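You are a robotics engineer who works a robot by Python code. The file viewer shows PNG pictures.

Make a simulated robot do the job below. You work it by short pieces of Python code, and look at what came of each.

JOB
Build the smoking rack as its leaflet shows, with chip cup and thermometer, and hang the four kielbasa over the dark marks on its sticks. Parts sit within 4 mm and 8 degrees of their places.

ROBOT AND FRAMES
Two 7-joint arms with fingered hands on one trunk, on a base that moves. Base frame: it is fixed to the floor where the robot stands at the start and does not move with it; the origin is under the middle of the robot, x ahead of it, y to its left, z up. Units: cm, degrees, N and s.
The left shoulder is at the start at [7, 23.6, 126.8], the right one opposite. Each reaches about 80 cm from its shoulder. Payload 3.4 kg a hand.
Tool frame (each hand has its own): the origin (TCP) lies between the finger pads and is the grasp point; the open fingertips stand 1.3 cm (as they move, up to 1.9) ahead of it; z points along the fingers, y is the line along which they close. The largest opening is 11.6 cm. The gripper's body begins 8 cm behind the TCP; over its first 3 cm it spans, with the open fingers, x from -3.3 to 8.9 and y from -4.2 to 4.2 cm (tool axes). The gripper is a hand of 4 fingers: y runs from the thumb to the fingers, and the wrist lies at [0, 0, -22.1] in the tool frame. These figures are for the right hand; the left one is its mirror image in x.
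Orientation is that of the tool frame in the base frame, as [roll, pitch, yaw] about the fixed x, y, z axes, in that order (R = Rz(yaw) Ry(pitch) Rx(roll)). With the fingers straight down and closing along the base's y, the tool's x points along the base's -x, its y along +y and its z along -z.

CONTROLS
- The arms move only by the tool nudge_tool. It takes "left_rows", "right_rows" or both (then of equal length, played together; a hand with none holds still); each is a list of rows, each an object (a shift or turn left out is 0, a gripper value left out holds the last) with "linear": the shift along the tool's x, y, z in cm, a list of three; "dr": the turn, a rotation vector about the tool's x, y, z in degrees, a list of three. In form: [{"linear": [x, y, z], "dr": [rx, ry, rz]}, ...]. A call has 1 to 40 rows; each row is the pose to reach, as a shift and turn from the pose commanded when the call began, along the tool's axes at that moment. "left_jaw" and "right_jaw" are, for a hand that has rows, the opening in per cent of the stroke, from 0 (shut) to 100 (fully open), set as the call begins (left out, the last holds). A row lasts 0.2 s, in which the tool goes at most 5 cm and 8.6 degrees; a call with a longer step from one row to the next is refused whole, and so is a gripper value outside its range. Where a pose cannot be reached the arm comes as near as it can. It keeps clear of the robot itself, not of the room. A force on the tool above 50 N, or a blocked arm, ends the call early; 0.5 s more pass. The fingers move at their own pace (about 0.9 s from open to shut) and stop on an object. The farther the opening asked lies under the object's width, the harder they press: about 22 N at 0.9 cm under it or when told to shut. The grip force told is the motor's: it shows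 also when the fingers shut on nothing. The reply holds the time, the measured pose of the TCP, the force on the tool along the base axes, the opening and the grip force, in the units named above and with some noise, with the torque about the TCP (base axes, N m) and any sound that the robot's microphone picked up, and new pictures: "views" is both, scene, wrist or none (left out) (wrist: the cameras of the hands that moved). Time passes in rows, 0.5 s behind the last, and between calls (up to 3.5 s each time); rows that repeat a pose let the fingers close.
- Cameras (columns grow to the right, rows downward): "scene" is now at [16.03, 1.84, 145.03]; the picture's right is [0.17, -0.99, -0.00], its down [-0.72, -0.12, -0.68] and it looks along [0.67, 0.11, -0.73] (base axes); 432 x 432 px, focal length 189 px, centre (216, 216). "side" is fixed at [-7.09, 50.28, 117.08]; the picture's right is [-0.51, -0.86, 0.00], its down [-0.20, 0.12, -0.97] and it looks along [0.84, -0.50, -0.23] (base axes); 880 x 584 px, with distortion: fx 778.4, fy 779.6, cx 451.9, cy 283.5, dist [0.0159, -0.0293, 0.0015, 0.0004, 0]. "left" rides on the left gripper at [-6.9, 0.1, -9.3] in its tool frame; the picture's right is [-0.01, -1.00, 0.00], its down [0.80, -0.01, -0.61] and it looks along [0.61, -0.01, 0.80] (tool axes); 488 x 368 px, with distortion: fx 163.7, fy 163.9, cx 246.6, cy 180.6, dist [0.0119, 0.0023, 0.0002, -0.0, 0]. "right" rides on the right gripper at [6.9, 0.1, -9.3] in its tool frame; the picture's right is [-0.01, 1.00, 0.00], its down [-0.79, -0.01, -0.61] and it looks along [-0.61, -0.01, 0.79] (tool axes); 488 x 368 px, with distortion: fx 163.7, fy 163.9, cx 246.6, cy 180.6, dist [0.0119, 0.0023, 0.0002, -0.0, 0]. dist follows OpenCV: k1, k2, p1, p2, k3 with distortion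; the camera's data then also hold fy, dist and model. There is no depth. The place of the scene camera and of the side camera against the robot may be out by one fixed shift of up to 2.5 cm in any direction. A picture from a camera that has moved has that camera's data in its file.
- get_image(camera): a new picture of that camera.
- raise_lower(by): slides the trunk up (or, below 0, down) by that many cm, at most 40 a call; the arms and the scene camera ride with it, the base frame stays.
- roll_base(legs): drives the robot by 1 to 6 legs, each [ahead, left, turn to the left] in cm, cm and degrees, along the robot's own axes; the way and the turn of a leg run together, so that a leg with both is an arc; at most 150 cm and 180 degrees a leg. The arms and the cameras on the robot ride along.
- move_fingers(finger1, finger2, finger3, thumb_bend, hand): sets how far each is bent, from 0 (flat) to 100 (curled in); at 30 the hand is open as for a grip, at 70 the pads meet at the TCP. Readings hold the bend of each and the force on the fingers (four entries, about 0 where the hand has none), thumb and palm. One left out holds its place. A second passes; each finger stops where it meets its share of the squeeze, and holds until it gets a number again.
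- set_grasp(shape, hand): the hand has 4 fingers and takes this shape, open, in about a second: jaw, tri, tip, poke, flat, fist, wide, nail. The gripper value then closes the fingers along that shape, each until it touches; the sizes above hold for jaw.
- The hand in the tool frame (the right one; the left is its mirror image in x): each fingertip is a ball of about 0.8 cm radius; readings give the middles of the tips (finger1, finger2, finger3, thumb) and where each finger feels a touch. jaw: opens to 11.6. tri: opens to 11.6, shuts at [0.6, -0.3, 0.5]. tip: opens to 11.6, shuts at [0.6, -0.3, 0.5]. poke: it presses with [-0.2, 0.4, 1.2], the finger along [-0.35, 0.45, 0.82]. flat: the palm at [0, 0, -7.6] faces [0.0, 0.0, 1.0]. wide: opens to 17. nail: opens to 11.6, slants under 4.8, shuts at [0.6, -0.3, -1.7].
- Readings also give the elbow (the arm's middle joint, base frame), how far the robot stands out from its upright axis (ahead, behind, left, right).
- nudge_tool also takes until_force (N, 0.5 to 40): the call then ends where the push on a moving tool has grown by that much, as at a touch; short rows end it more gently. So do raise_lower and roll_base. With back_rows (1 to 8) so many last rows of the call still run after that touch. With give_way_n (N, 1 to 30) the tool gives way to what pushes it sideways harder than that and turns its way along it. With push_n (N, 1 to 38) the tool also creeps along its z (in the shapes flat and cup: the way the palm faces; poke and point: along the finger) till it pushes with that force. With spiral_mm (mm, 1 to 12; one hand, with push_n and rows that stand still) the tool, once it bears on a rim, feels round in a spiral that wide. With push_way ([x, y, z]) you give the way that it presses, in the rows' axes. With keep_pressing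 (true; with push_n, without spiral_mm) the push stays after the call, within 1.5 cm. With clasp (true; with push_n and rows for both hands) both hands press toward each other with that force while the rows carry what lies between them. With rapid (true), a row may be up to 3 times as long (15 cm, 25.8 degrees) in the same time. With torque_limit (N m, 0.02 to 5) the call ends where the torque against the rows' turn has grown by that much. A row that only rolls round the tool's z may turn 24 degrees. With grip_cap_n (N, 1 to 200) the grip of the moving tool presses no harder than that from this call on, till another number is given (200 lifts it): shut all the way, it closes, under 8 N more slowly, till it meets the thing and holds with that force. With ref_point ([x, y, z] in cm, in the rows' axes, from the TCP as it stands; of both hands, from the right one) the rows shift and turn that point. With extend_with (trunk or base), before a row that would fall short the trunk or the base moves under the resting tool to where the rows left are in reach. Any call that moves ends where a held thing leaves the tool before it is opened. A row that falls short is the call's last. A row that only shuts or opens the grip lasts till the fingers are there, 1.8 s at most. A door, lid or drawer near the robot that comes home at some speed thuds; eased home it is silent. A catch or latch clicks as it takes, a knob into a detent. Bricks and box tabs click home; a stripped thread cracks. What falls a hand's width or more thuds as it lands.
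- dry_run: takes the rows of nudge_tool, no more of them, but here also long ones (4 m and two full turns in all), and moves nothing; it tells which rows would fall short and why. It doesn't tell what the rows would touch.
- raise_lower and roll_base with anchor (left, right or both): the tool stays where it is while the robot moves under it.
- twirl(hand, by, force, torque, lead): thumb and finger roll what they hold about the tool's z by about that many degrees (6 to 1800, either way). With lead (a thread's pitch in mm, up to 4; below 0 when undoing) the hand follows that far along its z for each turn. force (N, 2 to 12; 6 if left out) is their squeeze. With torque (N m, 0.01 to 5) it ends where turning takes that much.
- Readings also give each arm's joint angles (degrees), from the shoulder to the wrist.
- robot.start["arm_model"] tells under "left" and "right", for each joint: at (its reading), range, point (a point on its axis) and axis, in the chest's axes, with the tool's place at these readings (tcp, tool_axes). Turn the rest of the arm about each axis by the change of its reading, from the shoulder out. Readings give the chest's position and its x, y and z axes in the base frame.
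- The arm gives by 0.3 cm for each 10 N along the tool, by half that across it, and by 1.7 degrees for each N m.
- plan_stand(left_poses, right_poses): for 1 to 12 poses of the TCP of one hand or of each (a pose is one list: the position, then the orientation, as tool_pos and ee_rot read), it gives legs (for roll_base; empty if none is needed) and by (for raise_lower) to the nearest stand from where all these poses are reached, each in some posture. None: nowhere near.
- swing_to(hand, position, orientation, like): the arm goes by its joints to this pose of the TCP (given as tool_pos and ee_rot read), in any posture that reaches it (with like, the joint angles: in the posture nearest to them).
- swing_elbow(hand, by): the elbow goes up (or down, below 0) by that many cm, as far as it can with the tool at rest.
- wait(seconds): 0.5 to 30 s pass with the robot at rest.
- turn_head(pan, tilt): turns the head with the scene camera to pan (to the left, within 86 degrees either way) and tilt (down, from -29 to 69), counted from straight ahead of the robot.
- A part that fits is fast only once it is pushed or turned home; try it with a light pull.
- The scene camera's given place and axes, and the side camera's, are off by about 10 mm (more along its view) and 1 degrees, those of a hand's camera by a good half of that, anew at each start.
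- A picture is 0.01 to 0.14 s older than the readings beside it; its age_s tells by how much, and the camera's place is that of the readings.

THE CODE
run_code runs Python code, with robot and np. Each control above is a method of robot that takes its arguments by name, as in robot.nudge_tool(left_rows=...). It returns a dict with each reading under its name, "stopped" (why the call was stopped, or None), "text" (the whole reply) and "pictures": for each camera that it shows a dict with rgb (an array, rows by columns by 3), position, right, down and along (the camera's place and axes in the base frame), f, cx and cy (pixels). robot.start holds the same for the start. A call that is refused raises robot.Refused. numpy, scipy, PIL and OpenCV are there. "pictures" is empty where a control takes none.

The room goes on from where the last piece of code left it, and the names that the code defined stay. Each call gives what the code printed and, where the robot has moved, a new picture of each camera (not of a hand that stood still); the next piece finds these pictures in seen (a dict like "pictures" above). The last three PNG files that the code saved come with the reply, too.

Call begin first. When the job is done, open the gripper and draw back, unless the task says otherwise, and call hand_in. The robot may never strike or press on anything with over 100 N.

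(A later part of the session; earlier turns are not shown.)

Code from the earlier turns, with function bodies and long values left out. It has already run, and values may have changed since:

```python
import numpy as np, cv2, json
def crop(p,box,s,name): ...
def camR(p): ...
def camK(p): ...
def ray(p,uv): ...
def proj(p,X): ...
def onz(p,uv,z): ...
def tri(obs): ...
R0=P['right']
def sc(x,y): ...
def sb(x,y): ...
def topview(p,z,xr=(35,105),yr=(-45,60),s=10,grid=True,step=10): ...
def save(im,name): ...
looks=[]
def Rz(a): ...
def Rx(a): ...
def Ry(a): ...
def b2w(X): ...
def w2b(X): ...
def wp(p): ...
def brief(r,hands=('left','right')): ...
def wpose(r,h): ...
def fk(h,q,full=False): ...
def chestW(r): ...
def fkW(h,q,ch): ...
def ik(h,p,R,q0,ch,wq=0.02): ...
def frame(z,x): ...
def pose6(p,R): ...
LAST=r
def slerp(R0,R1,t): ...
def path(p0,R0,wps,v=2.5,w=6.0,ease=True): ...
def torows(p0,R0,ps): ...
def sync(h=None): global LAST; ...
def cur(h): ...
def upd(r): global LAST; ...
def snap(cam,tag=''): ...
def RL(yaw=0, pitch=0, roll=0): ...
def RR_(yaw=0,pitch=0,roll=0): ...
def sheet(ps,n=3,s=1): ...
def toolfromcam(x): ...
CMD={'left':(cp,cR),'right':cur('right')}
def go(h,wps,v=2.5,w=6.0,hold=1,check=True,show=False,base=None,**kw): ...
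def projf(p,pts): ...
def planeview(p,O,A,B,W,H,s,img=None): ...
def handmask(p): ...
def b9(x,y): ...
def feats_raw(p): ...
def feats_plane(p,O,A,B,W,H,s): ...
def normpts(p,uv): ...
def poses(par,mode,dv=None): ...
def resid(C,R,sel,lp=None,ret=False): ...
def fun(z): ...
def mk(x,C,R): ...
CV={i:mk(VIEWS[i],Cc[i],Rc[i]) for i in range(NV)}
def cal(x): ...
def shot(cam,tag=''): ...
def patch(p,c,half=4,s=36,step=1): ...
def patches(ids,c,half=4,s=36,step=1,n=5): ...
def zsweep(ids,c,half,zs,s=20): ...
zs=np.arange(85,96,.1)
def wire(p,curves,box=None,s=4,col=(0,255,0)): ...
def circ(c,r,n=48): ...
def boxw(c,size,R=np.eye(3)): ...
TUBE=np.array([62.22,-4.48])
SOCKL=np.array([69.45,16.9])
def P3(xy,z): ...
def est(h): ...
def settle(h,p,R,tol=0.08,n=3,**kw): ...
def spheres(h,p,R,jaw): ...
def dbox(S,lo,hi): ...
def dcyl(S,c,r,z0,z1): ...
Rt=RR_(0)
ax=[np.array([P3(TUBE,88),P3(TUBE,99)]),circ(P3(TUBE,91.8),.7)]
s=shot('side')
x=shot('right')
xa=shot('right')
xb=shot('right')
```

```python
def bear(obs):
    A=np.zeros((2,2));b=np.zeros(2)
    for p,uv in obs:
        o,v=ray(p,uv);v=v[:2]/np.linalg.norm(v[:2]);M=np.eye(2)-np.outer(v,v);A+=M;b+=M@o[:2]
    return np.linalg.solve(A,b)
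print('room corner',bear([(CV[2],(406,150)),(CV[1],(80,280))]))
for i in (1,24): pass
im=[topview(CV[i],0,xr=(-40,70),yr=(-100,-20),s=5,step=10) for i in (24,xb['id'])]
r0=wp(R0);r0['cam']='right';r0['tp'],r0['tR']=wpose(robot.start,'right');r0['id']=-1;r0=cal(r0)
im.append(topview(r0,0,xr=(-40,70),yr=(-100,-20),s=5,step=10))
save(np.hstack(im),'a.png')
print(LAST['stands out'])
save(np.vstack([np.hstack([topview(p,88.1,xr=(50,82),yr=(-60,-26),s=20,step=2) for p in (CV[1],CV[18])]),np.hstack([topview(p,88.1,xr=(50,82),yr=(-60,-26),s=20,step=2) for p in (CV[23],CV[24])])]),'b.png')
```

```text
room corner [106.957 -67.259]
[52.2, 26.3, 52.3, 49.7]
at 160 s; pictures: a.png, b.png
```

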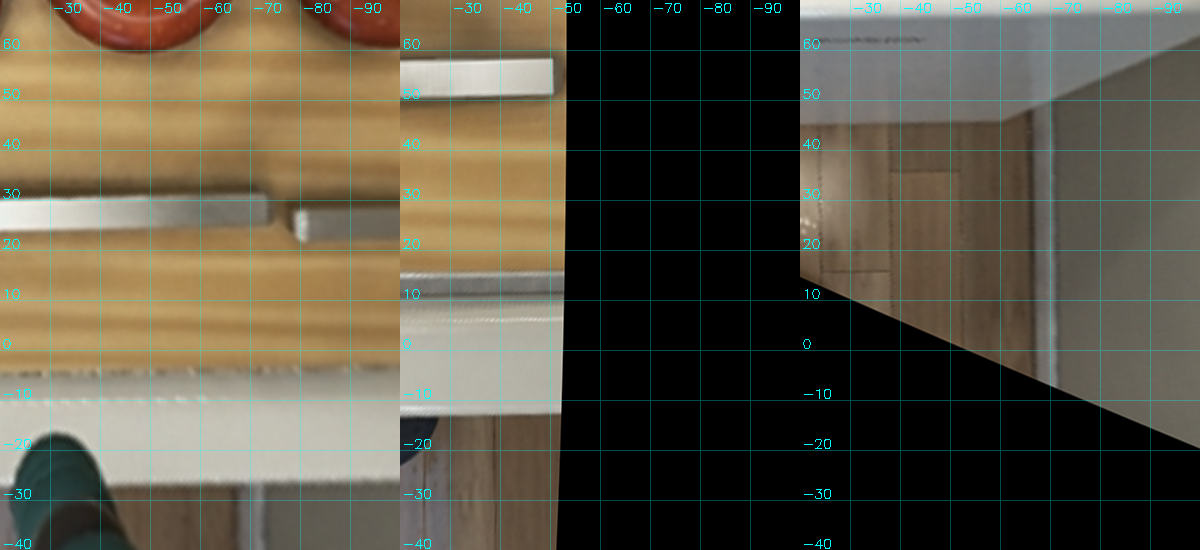

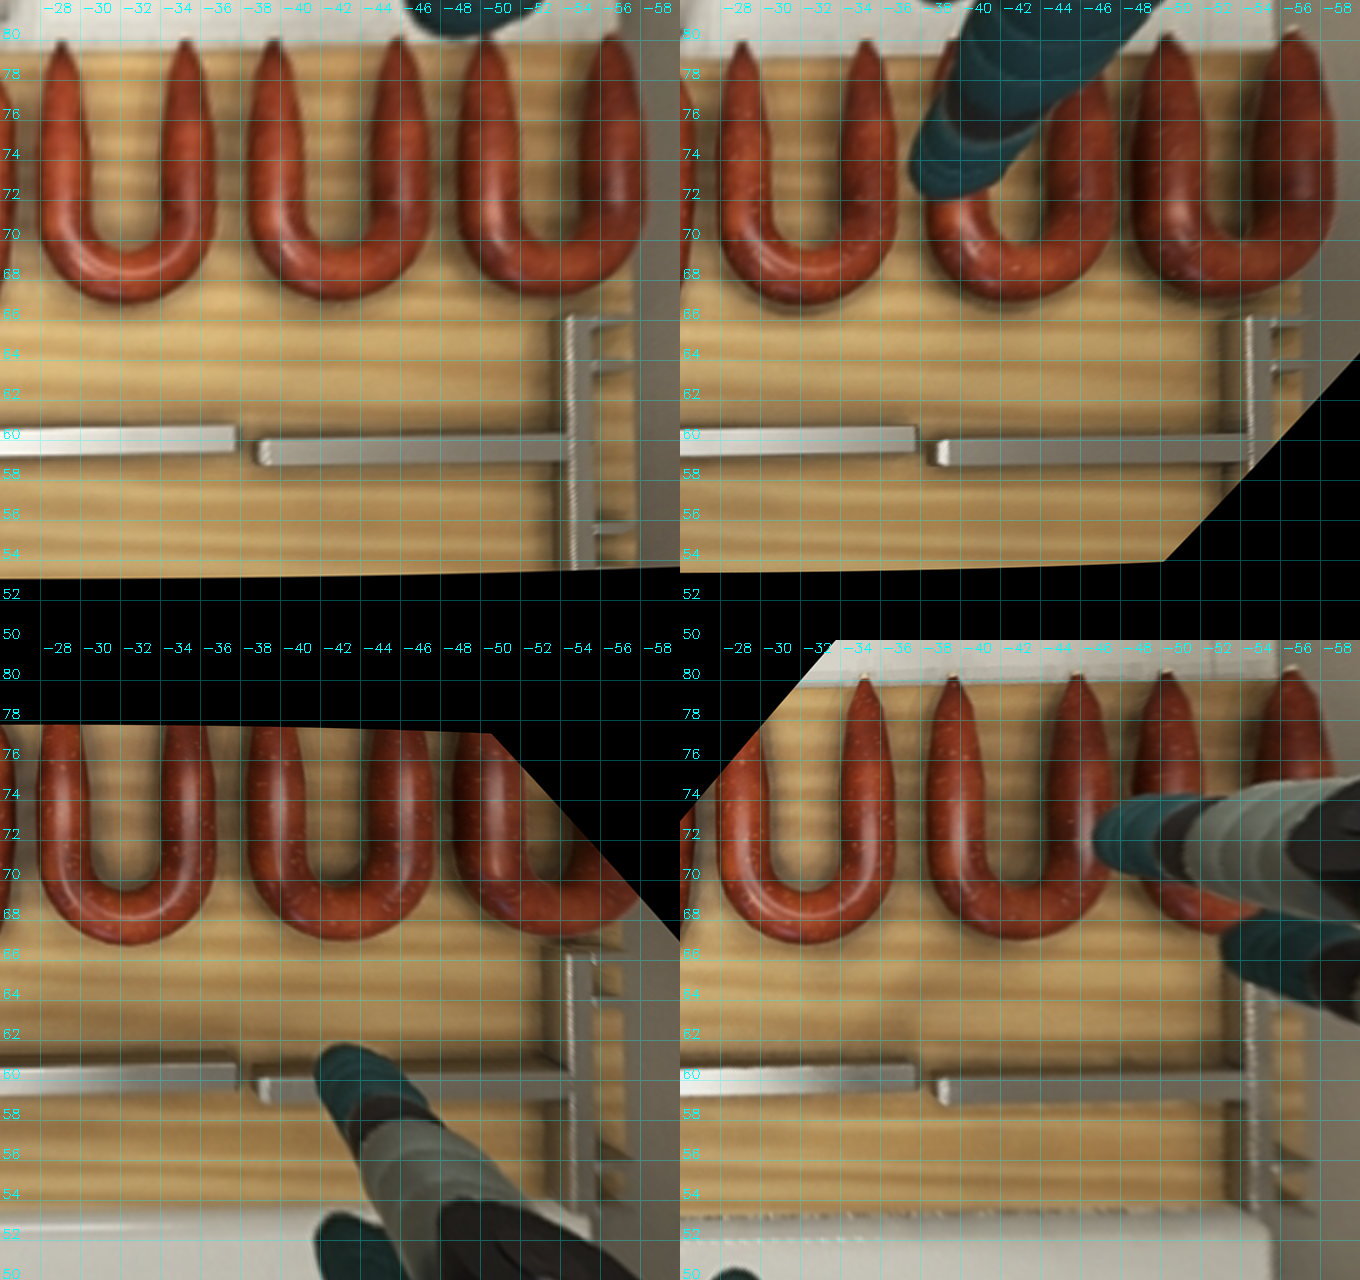

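```python
print('switch',tri([(wp(looks[1]),(405,268)),(wp(looks[3]),(243,135))]))
YB=0.95
def hh(pl,Rl,jl,pr,Rr,jr):
    A=spheres('left',pl,Rl,jl);B=spheres('right',pr,Rr,jr)
    return (np.linalg.norm(A[:,None,:3]-B[None,:,:3],axis=2)-A[:,None,3]-B[None,:,3]).min()
def track(h,p0,R0,wps,q=None,ch=None):
    q=np.array(LAST[h+'_joint angles']) if q is None else q; ch=chestW(LAST) if ch is None else ch; E=[];err=0
    for p,R in path(p0,R0,wps,5,10):
        q,e=ik(h,p,R,q,ch);E.append(fkW(h,q,ch)[2][3]);err=max(err,e)
    return q,np.array(E),err
for tilt in (0,30,45):
  for c in [(60,-16,104),(56,-10,106)]:
    Rr=Rx(90-tilt)@RR_(90); pr=np.array(c,float)
    up=-Rr[:,0]; pl=pr+up*8.0+Rr[:,2]*.4; Rl=Rx(-tilt)@RL(-180)
    q,E,e=track('right',*CMD['right'],[((60,-24,104),RR_(90)),(pr,Rr)])
    q2,E2,e2=track('left',*CMD['left'],[(pl,Rl)])
    print(tilt,c,'z',Rr[:,2],Rl[:,2],'R',q.round(0),E[:,1].min().round(1),E[-1].round(0),round(e,2),'L',q2.round(0),E2[-1].round(0),round(e2,2),'gap',hh(pl,Rl,35,pr,Rr,10).round(1))
```

```text
switch (array([-33.638, -77.915, 115.985]), [0.0, 0.0])
0 (60, -16, 104) z [ 0.  1. -0.] [ 0.  0. -1.] R [ 39.  55. -66.  92. -16.  56. -21.] -55.3 [ 35. -53. 114.] 0.0 L [ 91.   0. -79.  77. -91. 101. -13.] [ 51.  13. 128.] 0.0 gap 3.9
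0 (56, -10, 106) z [ 0.  1. -0.] [ 0.  0. -1.] R [ 35.  54. -63. 106. -23.  43. -16.] -55.2 [ 34. -52. 113.] 0.0 L [ 91.  14. -76.  98. -87. 104.  -5.] [ 50.  19. 129.] 0.0 gap 3.9
30 (60, -16, 104) z [ 0.     0.866 -0.5  ] [ 0.    -0.5   -0.866] R [ 61.  61. -78. 107. -50.  47.  17.] -54.5 [ 37. -54. 121.] 0.0 L [ 78.  29. -72. 104. -89.  76. -18.] [ 48.  27. 123.] 0.0 gap 3.9
30 (56, -10, 106) z [ 0.     0.866 -0.5  ] [ 0.    -0.5   -0.866] R [ 64.  59. -80. 118. -62.  38.  35.] -53.8 [ 38. -54. 121.] 0.0 L [ 77.  44. -68. 118. -83.  77. -17.] [ 45.  32. 124.] 0.0 gap 3.9
45 (60, -16, 104) z [ 0.     0.707 -0.707] [ 0.    -0.707 -0.707] R [ 73.  59. -84. 110. -68.  52.  39.] -53.6 [ 39. -54. 123.] 0.0 L [ 68.  41. -69. 109. -83.  61. -29.] [ 44.  31. 120.] 0.0 gap 3.9
45 (56, -10, 106) z [ 0.     0.707 -0.707] [ 0.    -0.707 -0.707] R [ 75.  54. -85. 120. -78.  49.  57.] -52.1 [ 41. -52. 123.] 0.0 L [ 68.  56. -66. 122. -76.  61. -31.] [ 40.  37. 122.] 0.0 gap 3.9
at 160 s; pictures: none, as the robot has not moved
```

```python
Rp=RR_(90+YB); G1=np.array([59.92,-29.5])
go('right',[(P3(G1,91),Rp)],v=1.5,jaw=26)
x=settle('right',P3(G1,90.2),Rp)
def postw(o,R):
    # o: centre of crossbar underside; R cols: along crossbar, thickness, up
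    W=boxw(o+R@[0,0,-7.65],(1.4,1.4,15.3),R)+boxw(o+R@[0,0,.6],(13.2,1.4,1.2),R)
    for a in(-6.3,-4,4,6.3): W+=boxw(o+R@[a,0,2.2],(.55,1.4,2),R)
    return W
Rpo=Rz(YB)@np.array([[1,0,0],[0,0,1],[0,-1,0.]])
save(wire(x,postw(np.array([59.8,-22.55,87.4]),Rpo),box=(130,0,370,280),s=4),'a.png')
r=go('right',[(CMD['right'][0]+[0,0,-2.6],None)],v=.2,until_force=2,show=True)
```

```text
settled err [-0.015 -0.055  0.084] [-0.051  0.129  0.219]
stopped: stopped in row 13 (right hand): the force on the tool changed by as much as was asked; the commanded pose now lies on the row's line, as far along as the tool got t 166.6 base [18.14, -0.65, 24.3] W [16.307 -7.972] chestz 126.9
  right pos [ 60.019 -29.404  88.04 ] x [ 0.012 -1.    -0.   ] z [ 0.002  0.    -1.   ] F [-0.507  0.335  0.4  ] M [-0.055  0.024  0.01 ] w 3.02 g 0.1
     elbow [ 41.95  -51.254 122.15 ] q [78.3, 51.0, -105.6, 104.3, -104.3, 68.0, 56.2]
   right joints allow a turn about the tool's z of : [120.0, -230.0]
   stopped in row 13 (right hand) : the force on the tool changed by as much as was asked; the commanded pose now lies on the row's line, as far along as the tool got
at 167 s; pictures: scene, right, side, a.png
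```

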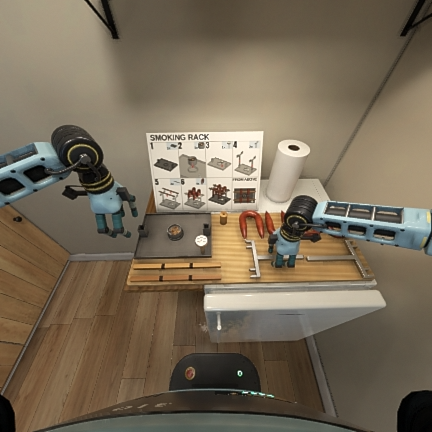

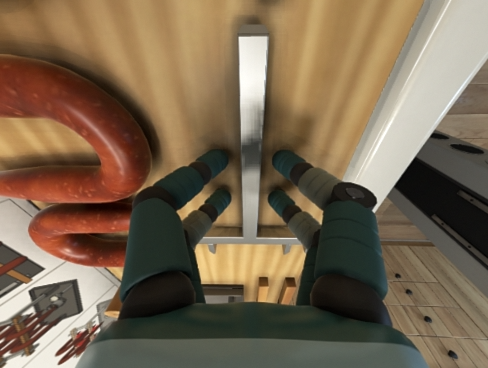

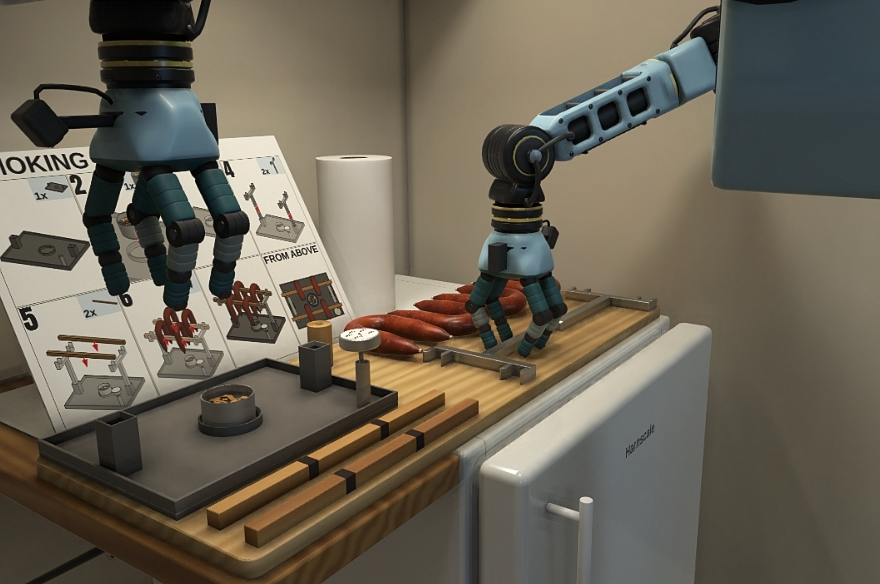

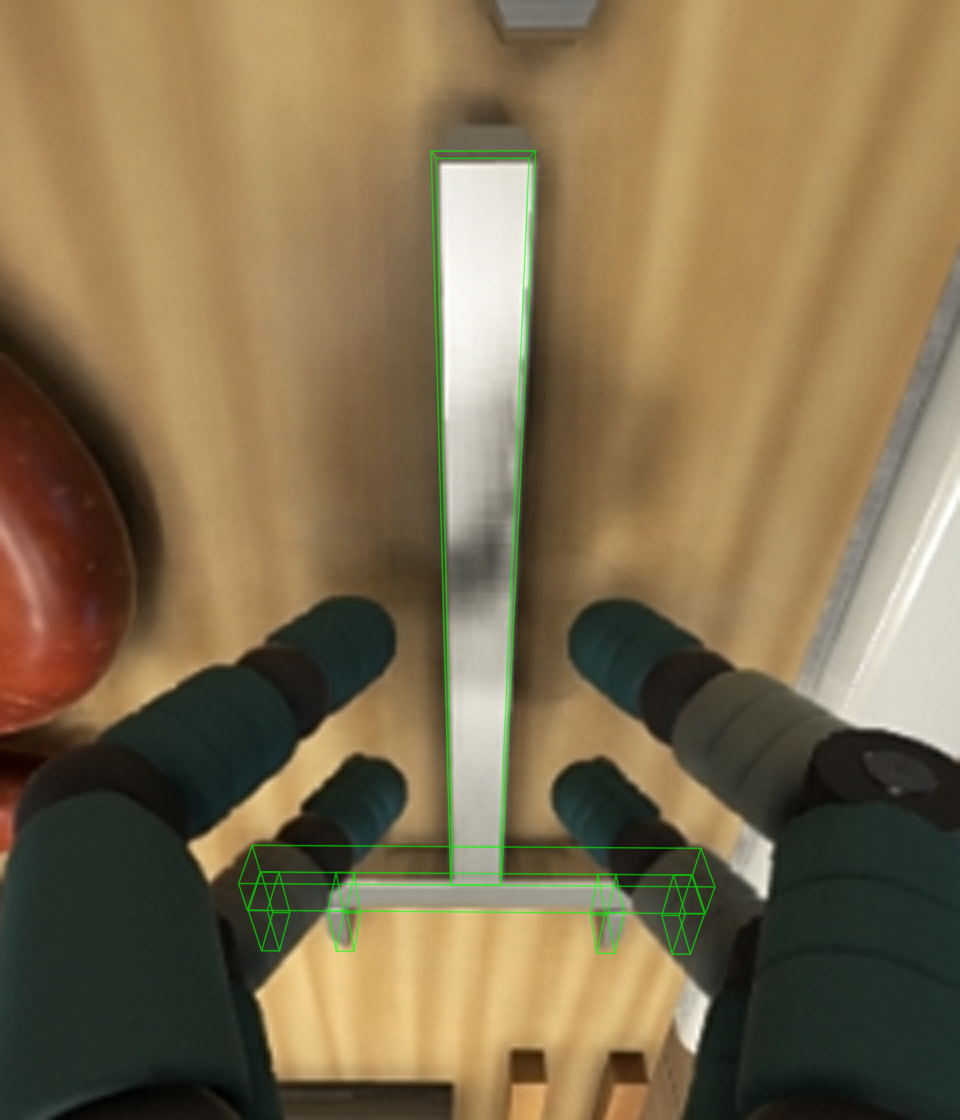

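```python
r=go('right',[(CMD['right'][0]+[-0.05,0,0.03],None)],hold=7,jaw=0,grip_cap_n=16,show=True); print(r['right_finger forces'],r['right_fingertips'])
xg=shot('right')
r=go('right',[(CMD['right'][0]+[0,0,3],None)],v=.5,hold=3,show=True)
x=shot('right')
def postw(o,R):
    W=boxw(o+R@[0,0,-7.6],(1.3,1.3,15.2),R)+boxw(o+R@[0,0,.6],(13.1,1.3,1.2),R)
    for a in(-6.28,-4,4,6.28): W+=boxw(o+R@[a,0,2.2],(.52,1.3,2),R)
    return W
def rel(x,o,R): return x['tR'].T@(o-x['tp']),x['tR'].T@R
def ab(tp,tR,rl): return tp+tR@rl[0],tR@rl[1]
HR=rel(xg,np.array([59.82,-22.55,87.36]),Rpo); print(HR)
save(np.hstack([wire(q,postw(*ab(q['tp'],q['tR'],HR)),box=(170,0,330,280),s=4) for q in (xg,x)]),'a.png')
save(wire(shot('side'),postw(*ab(x['tp'],x['tR'],HR)),box=(400,270,620,400),s=6),'b.png')
```

```text
stopped: None t 168.9 base [18.14, -0.65, 24.3] W [16.307 -7.972] chestz 126.9
  right pos [ 60.001 -29.396  88.03 ] x [ 0.012 -1.    -0.   ] z [ 0.002  0.    -1.   ] F [-0.041 -0.091  0.8  ] M [0.011 0.05  0.01 ] w 0.96 g 15.8
     elbow [ 41.95  -51.254 122.15 ] q [78.3, 51.0, -105.6, 104.2, -104.3, 68.0, 56.2]
   left_mean force : [-0.14, -0.22, -0.05]
   right_mean force : [0.11, 0.22, 0.03]
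   right_touch : [[1.89, 0.8, 0.43], [-1.95, 0.78, 0.4], [-1.87, -0.63, 0.42], [1.89, -0.58, 0.35]]
   right joints allow a turn about the tool's z of : [120.0, -230.0]
[15.8, 14.8, 14.9, 0.1, 15.6, 0.0] [[1.91, 1.27, 0.35], [-1.95, 1.27, 0.4], [-1.88, -1.12, 0.45], [1.95, -1.09, 0.39]]
stopped: None t 170.8 base [18.14, -0.65, 24.3] W [16.307 -7.972] chestz 126.9
  right pos [ 59.887 -29.258  91.08 ] x [ 0.012 -1.     0.002] z [ 0.002 -0.002 -1.   ] F [ 0.549  0.741 -1.7  ] M [-0.038  0.039  0.   ] w 0.96 g 15.8
     elbow [ 41.534 -52.065 123.17 ] q [81.0, 53.2, -103.8, 107.9, -102.3, 71.7, 56.5]
   left_mean force : [0.16, -0.03, -0.02]
   right_mean force : [-0.16, 0.07, -0.94]
   right_touch : [[1.84, 0.83, 0.44], [-1.93, 0.75, 0.44], [-1.93, -0.63, 0.43], [1.91, -0.69, 0.33]]
   right joints allow a turn about the tool's z of : [120.0, -230.0]
(array([-6.849,  0.025,  0.671]), array([[-0.003,  0.   , -1.   ],
       [-1.   ,  0.002,  0.003],
       [ 0.002,  1.   ,  0.   ]]))
at 171 s; pictures: scene, right, side, a.png, b.png
```

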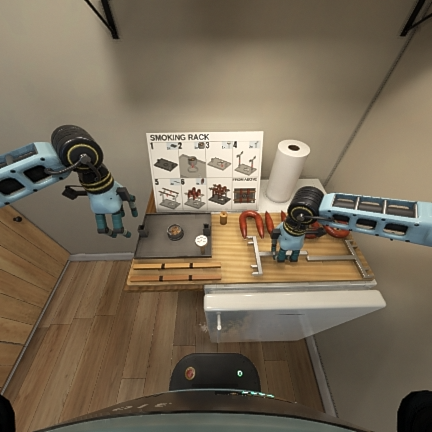

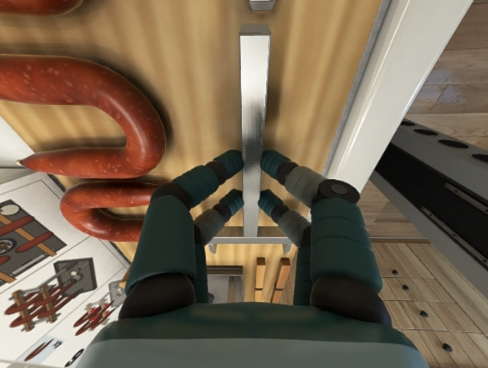

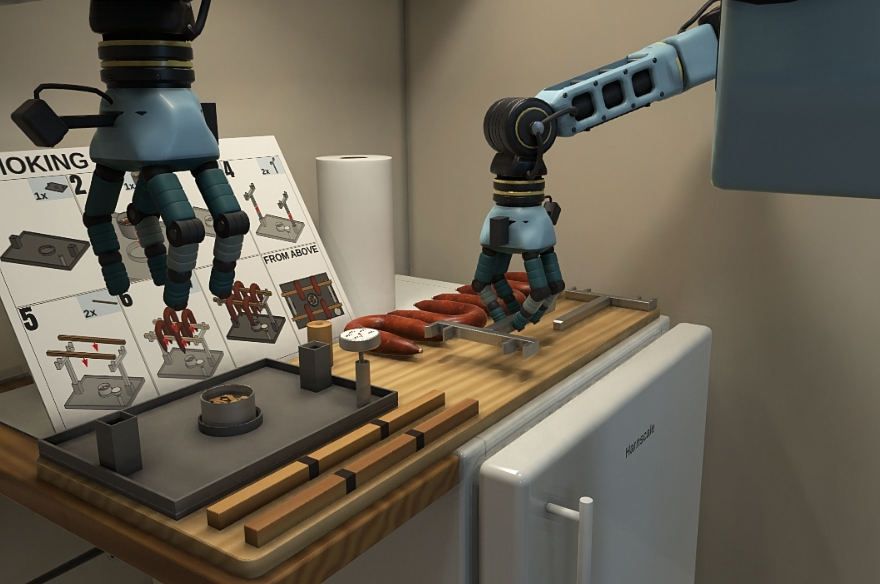

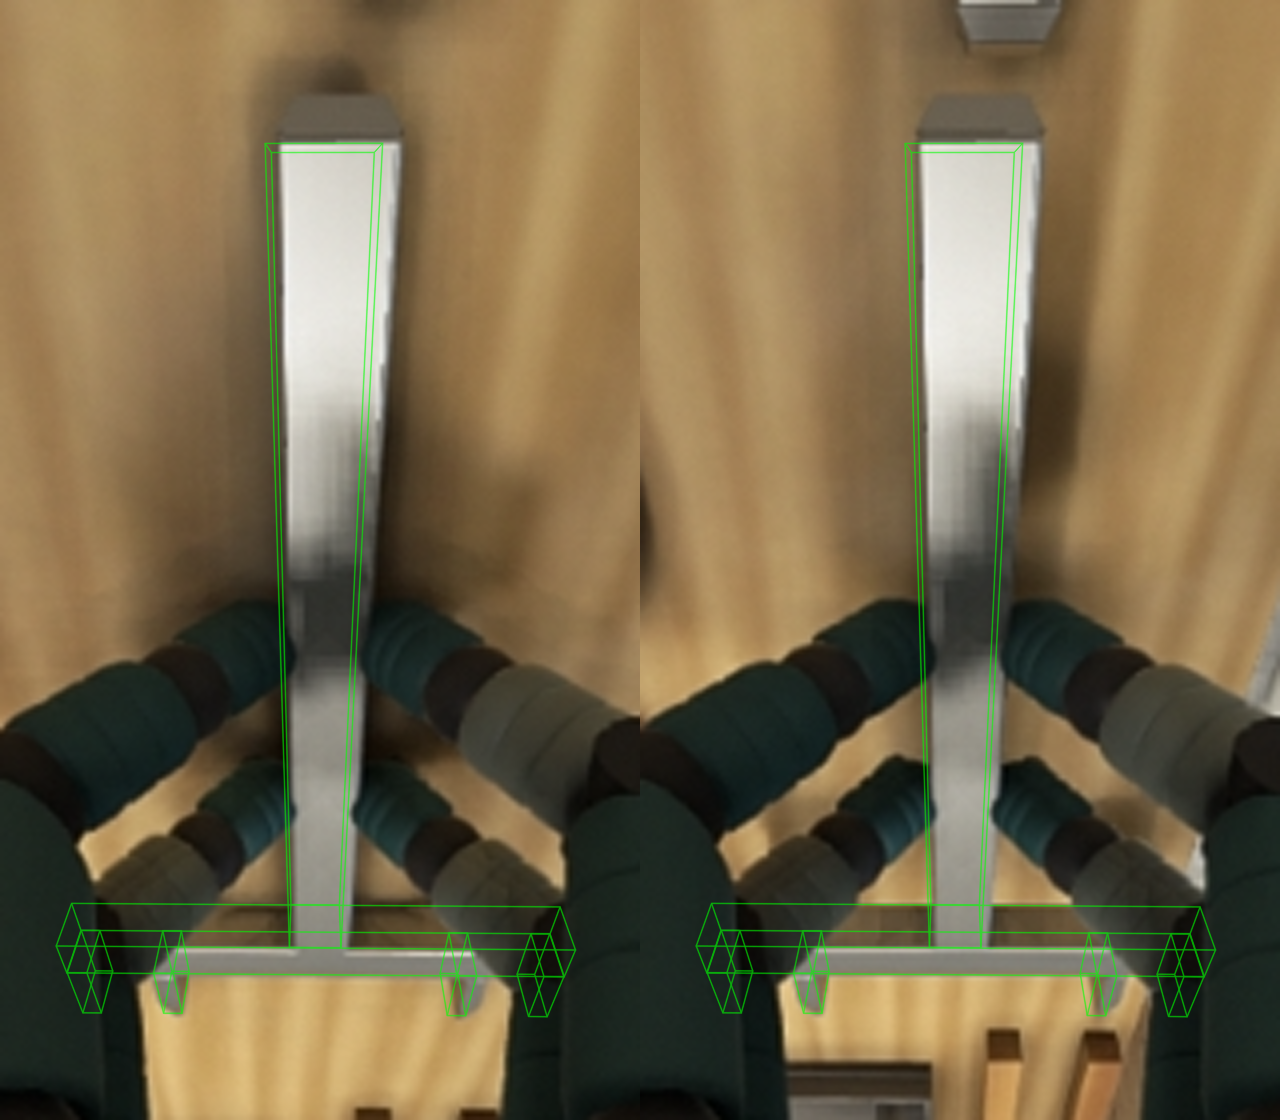

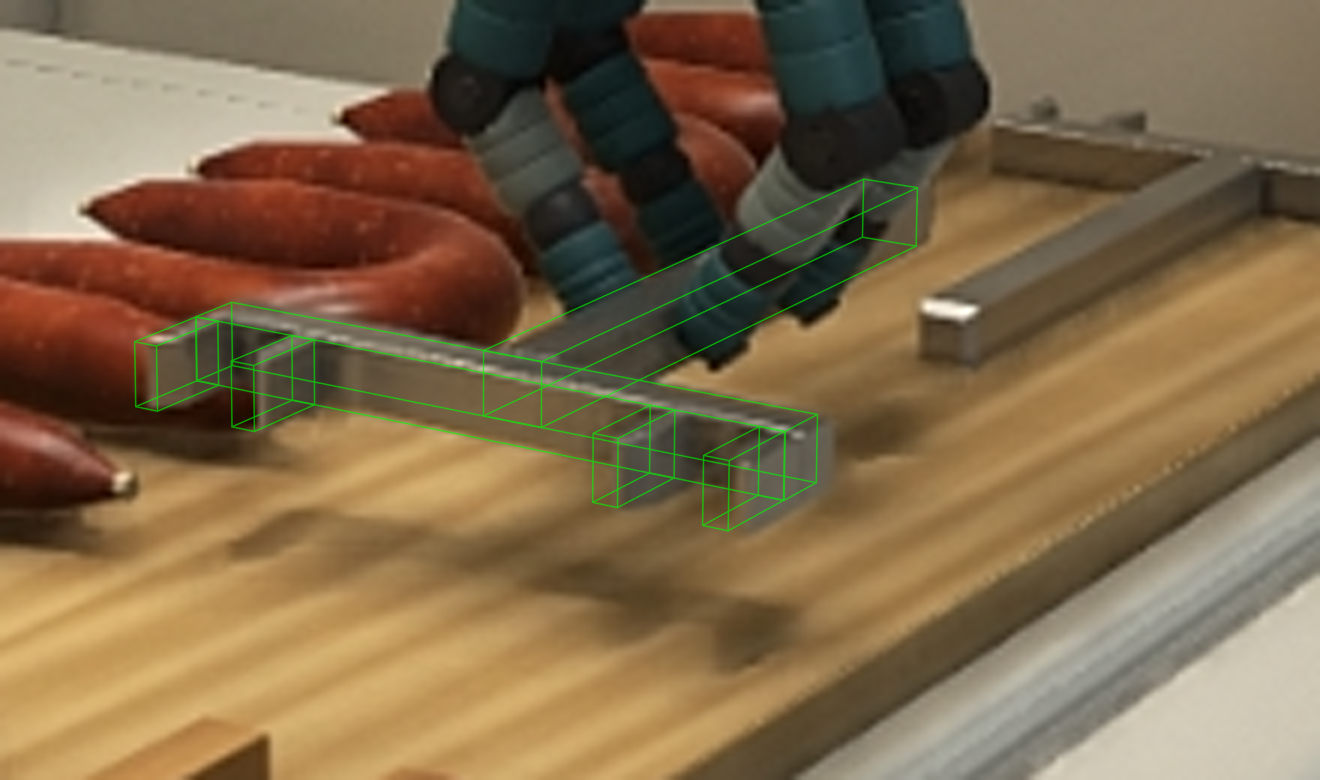

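```python
HR=(np.array([-6.85,0.13,0.67]),Rz(0.3)@HR[1])
PH=np.array([60,-16,104.]);RH=Rx(60)@RR_(90)
go('right',[((60,-27,100),None),(PH,RH)],v=2,w=5,show=True)
tp,tR,x=est('right'); o,Ro=ab(tp,tR,HR); print(o,Ro)
def leftgrip(o,Ro):
    up=Ro[:,2]; xa=Ro[:,0]*(-1 if Ro[0,0]>0 else 1)
    return o+up*(0.6+0.42),frame(-up,xa)
pl,Rl=leftgrip(o,Ro)
go('left',[((62,6,114),RL(-150)),(pl-Rl[:,2]*7,Rl)],jaw=30,v=2,show=True)
y=settle('left',pl-Rl[:,2]*7,Rl)
W=postw(o,Ro)
save(wire(y,W,box=(150,40,350,280),s=4),'a.png');save(wire(shot('side'),W,s=4),'b.png')
```

```text
stopped: None t 174.9 base [18.14, -0.65, 24.3] W [16.307 -7.972] chestz 127.17
  right pos [ 60.111 -16.167 103.92 ] x [-0.004 -0.501 -0.865] z [-0.001  0.865 -0.501] F [-0.477  0.65  -1.2  ] M [0.004 0.009 0.   ] w 1.05 g 16.0
     elbow [ 37.138 -54.76  120.99 ] q [63.7, 62.5, -80.3, 108.1, -49.0, 46.1, 17.5]
   right_touch : [[1.95, 0.77, 0.35], [-1.78, 0.79, 0.39], [-1.88, -0.6, 0.44], [1.85, -0.69, 0.47]]
   right joints allow a turn about the tool's z of : [190.0, -200.0]
[ 59.949 -12.151 109.484] [[ 1.    -0.003  0.006]
 [-0.001  0.865  0.502]
 [-0.007 -0.502  0.865]]
stopped: None t 179.0 base [18.14, -0.65, 24.3] W [16.307 -7.972] chestz 127.14
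  left pos [ 60.058  -8.394 116.58 ] x [-1.    -0.002  0.01 ] z [-0.008 -0.502 -0.865] F [ 0.304 -0.792 -0.6  ] M [-0.002  0.045  0.02 ] w 3.49 g 0.0
     elbow [ 47.584  28.642 125.11 ] q [82.3, 34.1, -65.8, 105.5, -80.7, 82.4, -18.6]
   right_touch : [[1.92, 0.68, 0.39], [-1.92, 0.74, 0.39], [-1.91, -0.55, 0.4], [1.81, -0.73, 0.34]]
   left joints allow a turn about the tool's z of : [150.0, -190.0]
settled err [ 0.032 -0.004 -0.028] [ 0.072 -0.167 -0.149]
at 180 s; pictures: scene, right, left, side, a.png, b.png
```

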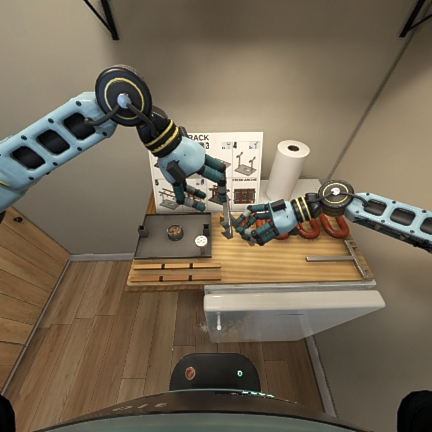

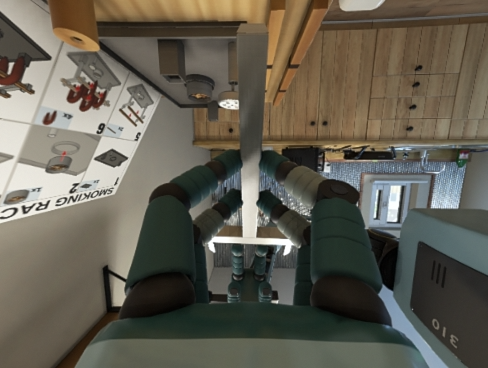

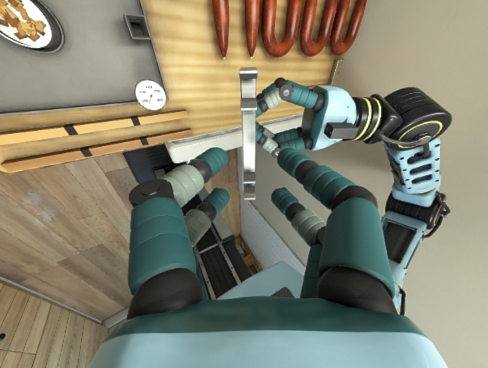

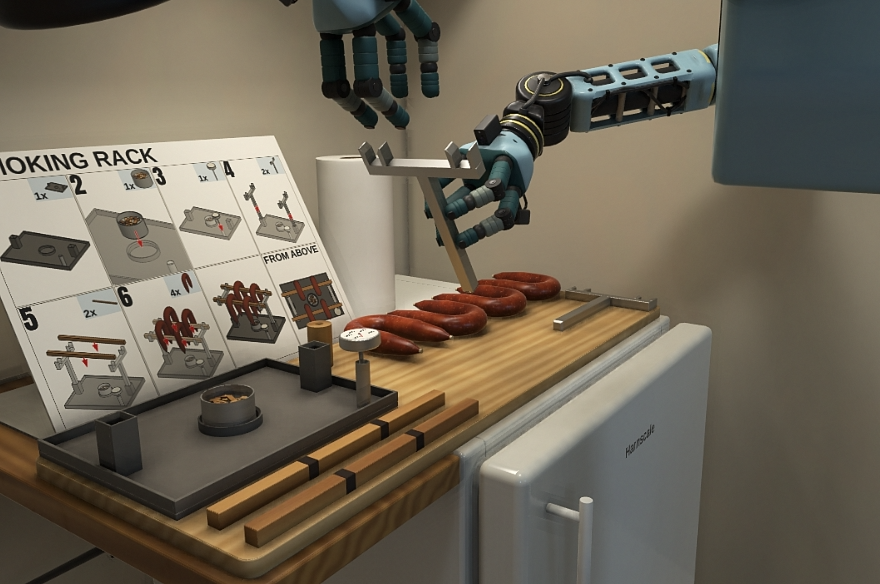

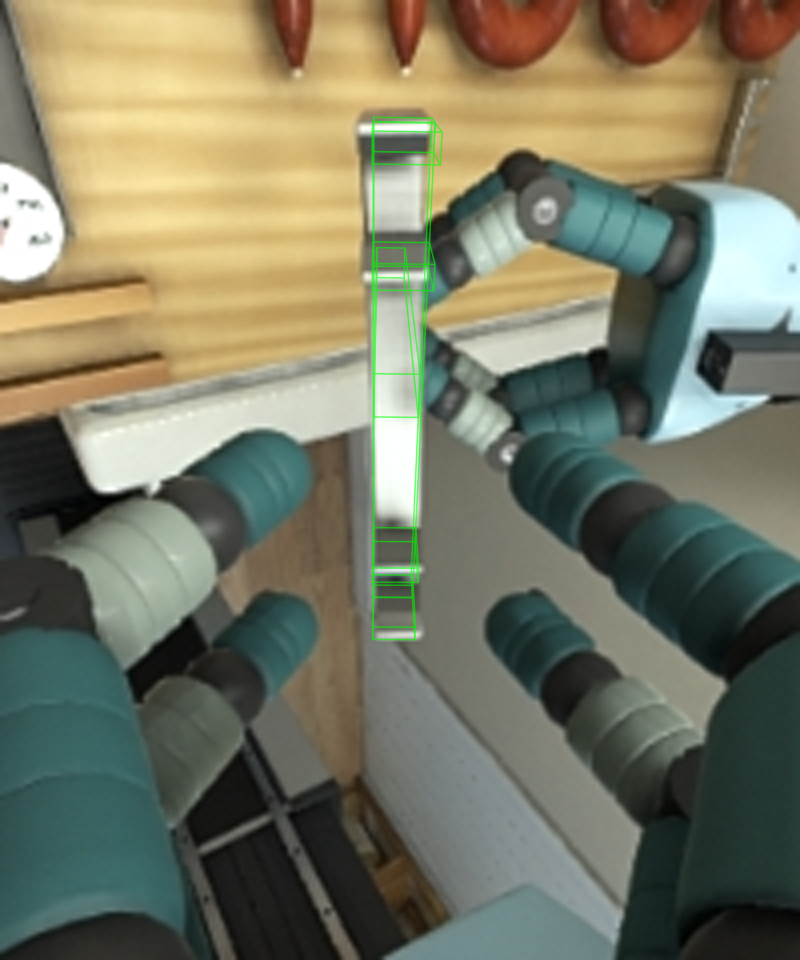

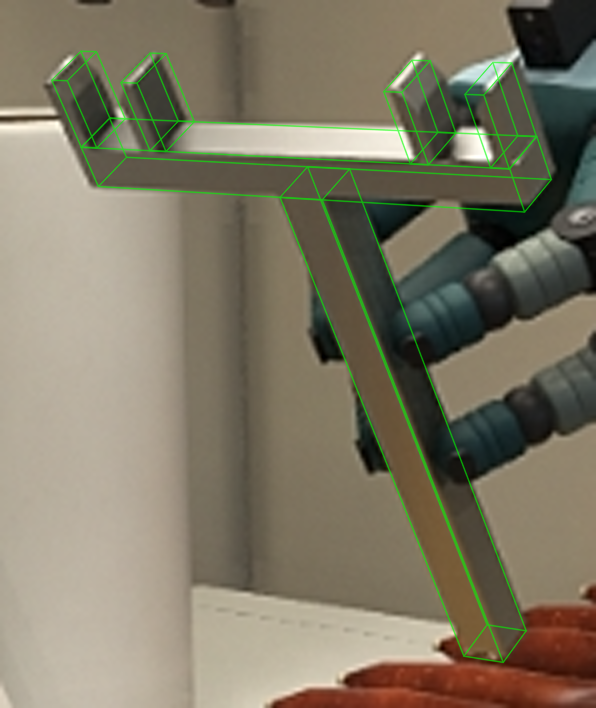

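```python
pl2=pl+Rl[:,1]*.1
go('left',[(pl2-Rl[:,2]*2,Rl)],v=1)
r=go('left',[(pl2,Rl)],v=.5,until_force=3)
y=settle('left',pl2,Rl)
save(wire(y,W,box=(150,40,350,280),s=4),'a.png')
r=go('left',[(None,None)],hold=7,jaw=0,grip_cap_n=18); brief(r); print(r['left_finger forces'],r['right_finger forces'])
save(wire(shot('side'),W,s=4),'b.png')
```

```text
settled err [ 0.031  0.037 -0.123] [-0.119 -0.333 -0.175]
stopped: None t 187.9 base [18.14, -0.65, 24.3] W [16.307 -7.972] chestz 127.11
  left pos [ 59.957 -11.621 110.46 ] x [-1.    -0.002  0.014] z [-0.011 -0.502 -0.865] F [ 0.395 -0.833  0.2  ] M [0.   0.   0.02] w 0.99 g 18.0
     elbow [ 47.898  26.816 122.56 ] q [78.2, 30.2, -72.3, 104.8, -87.5, 75.2, -17.6]
  right pos [ 60.103 -16.087 103.98 ] x [-0.005 -0.503 -0.864] z [ 0.002  0.864 -0.503] F [-0.608  1.584 -1.6  ] M [-0.05   0.011 -0.03 ] w 1.07 g 15.7
     elbow [ 37.17  -54.982 121.11 ] q [64.7, 62.7, -81.4, 108.4, -48.6, 45.8, 17.5]
   left_mean force : [0.3, -0.73, 0.1]
   left_touch : [[-1.92, 0.94, 0.37], [1.85, 0.8, 0.44], [1.88, -0.61, 0.39], [-1.82, -0.47, 0.47]]
   right_mean force : [-0.2, 0.52, -1.29]
   right_touch : [[1.89, 0.74, 0.36], [-1.96, 0.71, 0.44], [-1.88, -0.57, 0.51], [1.95, -0.68, 0.42]]
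   left joints allow a turn about the tool's z of : [150.0, -190.0]
[16.8, 15.7, 16.4, 0.0, 16.9, 0.0] [15.4, 15.4, 16.2, 0.1, 14.5, 0.1]
at 188 s; pictures: scene, left, side, a.png, b.png
```

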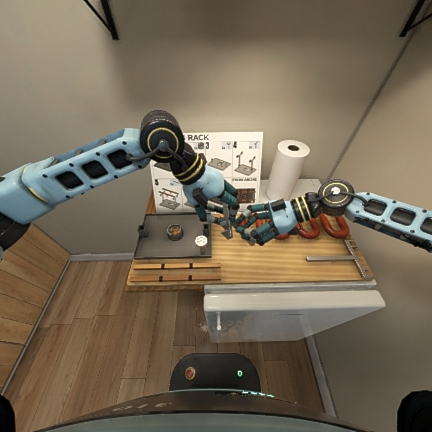

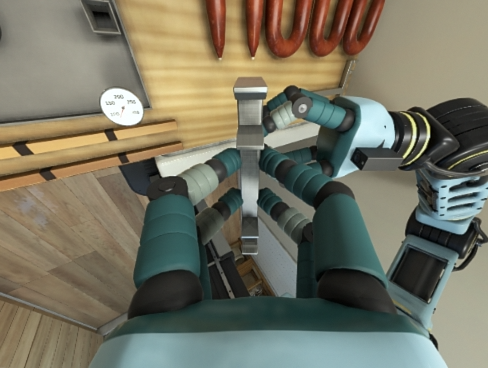

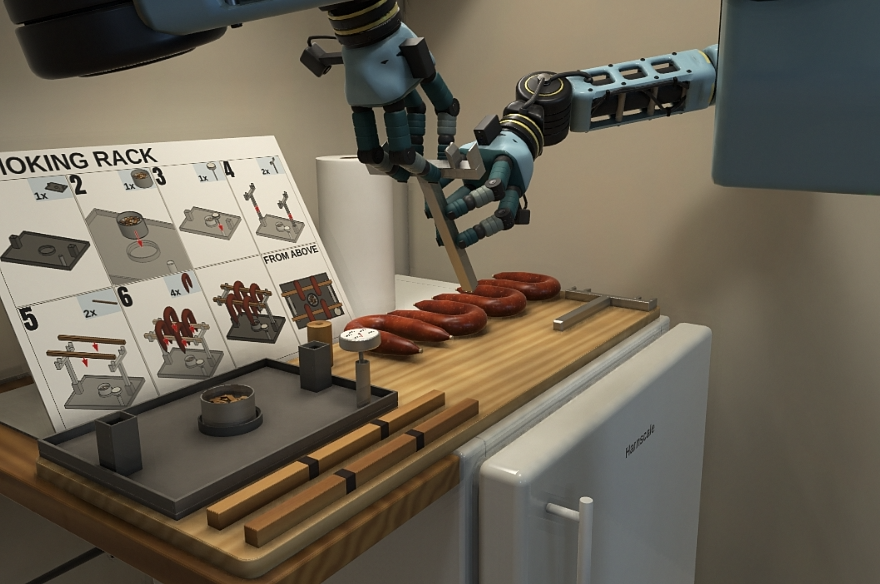

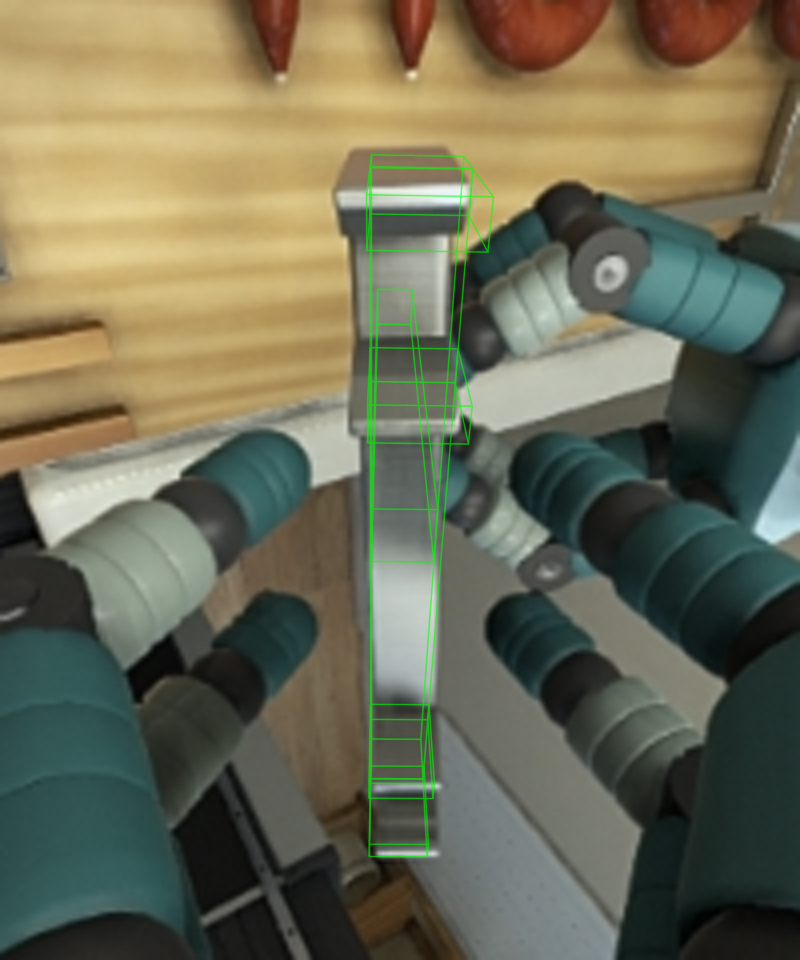

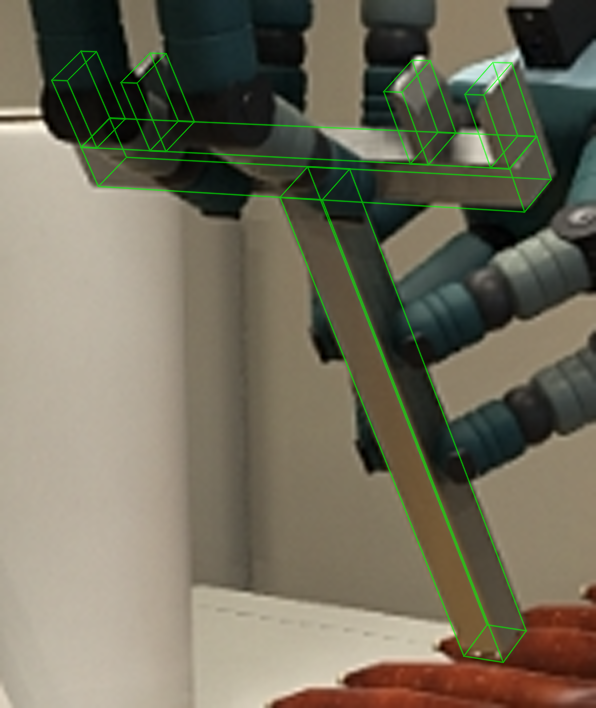

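```python
tp,tR,y=est('left'); HL=rel(y,o,Ro); print(HL)
r=go('right',[(None,None)],hold=4,jaw=32); brief(r)
r=go('left',[(CMD['left'][0]+[0,5,1.5],None)],v=1,hold=0,until_force=5)
Rv=RL(-180+YB)
r=go('left',[((64,2,114),Rv),(P3(SOCKL,113),Rv),(P3(SOCKL,110.5),Rv)],v=2,w=4,show=True)
y=settle('left',P3(SOCKL,110),Rv)
W=postw(*ab(y['tp'],y['tR'],HL))+boxw(P3(SOCKL,89.6),(2.3,2.3,4.5),Rz(YB))
s=shot('side');z=shot('right')
save(wire(y,W,box=(150,40,350,280),s=4),'a.png');save(wire(s,W,s=3),'b.png');save(wire(z,W,s=6),'c.png')
```

```text
(array([-0.033, -0.001,  1.07 ]), array([[-1.   , -0.006,  0.003],
       [-0.006,  1.   ,  0.002],
       [-0.003,  0.002, -1.   ]]))
stopped: None t 190.8 base [18.14, -0.65, 24.3] W [16.307 -7.972] chestz 127.11
  left pos [ 59.956 -11.599 110.44 ] x [-1.    -0.002  0.014] z [-0.011 -0.499 -0.867] F [ 0.914 -0.407  0.3  ] M [0.04  0.015 0.02 ] w 0.99 g 18.2
     elbow [ 47.898  26.816 122.56 ] q [78.2, 30.2, -72.3, 104.8, -87.5, 75.3, -17.6]
  right pos [ 60.034 -16.045 103.98 ] x [-0.005 -0.5   -0.866] z [ 0.     0.866 -0.5  ] F [-0.426  0.518  0.   ] M [ 0.028 -0.035 -0.01 ] w 3.76 g 0.1
     elbow [ 37.17  -54.982 121.11 ] q [64.7, 62.7, -81.3, 108.5, -48.6, 45.7, 17.5]
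   left_mean force : [0.07, -0.22, 0.05]
   left_touch : [[-1.97, 0.9, 0.43], [1.82, 0.73, 0.32], [1.85, -0.62, 0.37], [-1.79, -0.46, 0.43]]
   right_mean force : [-0.29, 0.16, -0.01]
   right joints allow a turn about the tool's z of : [190.0, -200.0]
stopped: None t 197.7 base [18.14, -0.65, 24.3] W [16.307 -7.972] chestz 127.01
  left pos [ 69.443  16.841 110.41 ] x [-1.    -0.021  0.003] z [-0.003 -0.002 -1.   ] F [-0.071  0.579 -1.5  ] M [-0.004 -0.009 -0.01 ] w 0.94 g 18.0
     elbow [ 44.083  33.343 126.83 ] q [88.1, 46.7, -77.4, 86.0, -92.0, 101.1, -49.7]
   left_touch : [[-1.9, 0.77, 0.32], [1.82, 0.74, 0.4], [1.88, -0.75, 0.41], [-1.77, -0.64, 0.41]]
   left joints allow a turn about the tool's z of : [120.0, -220.0]
settled err [-0.048  0.059 -0.001] [-0.015  0.214  0.222]
at 199 s; pictures: scene, right, left, side, a.png, b.png, c.png
```

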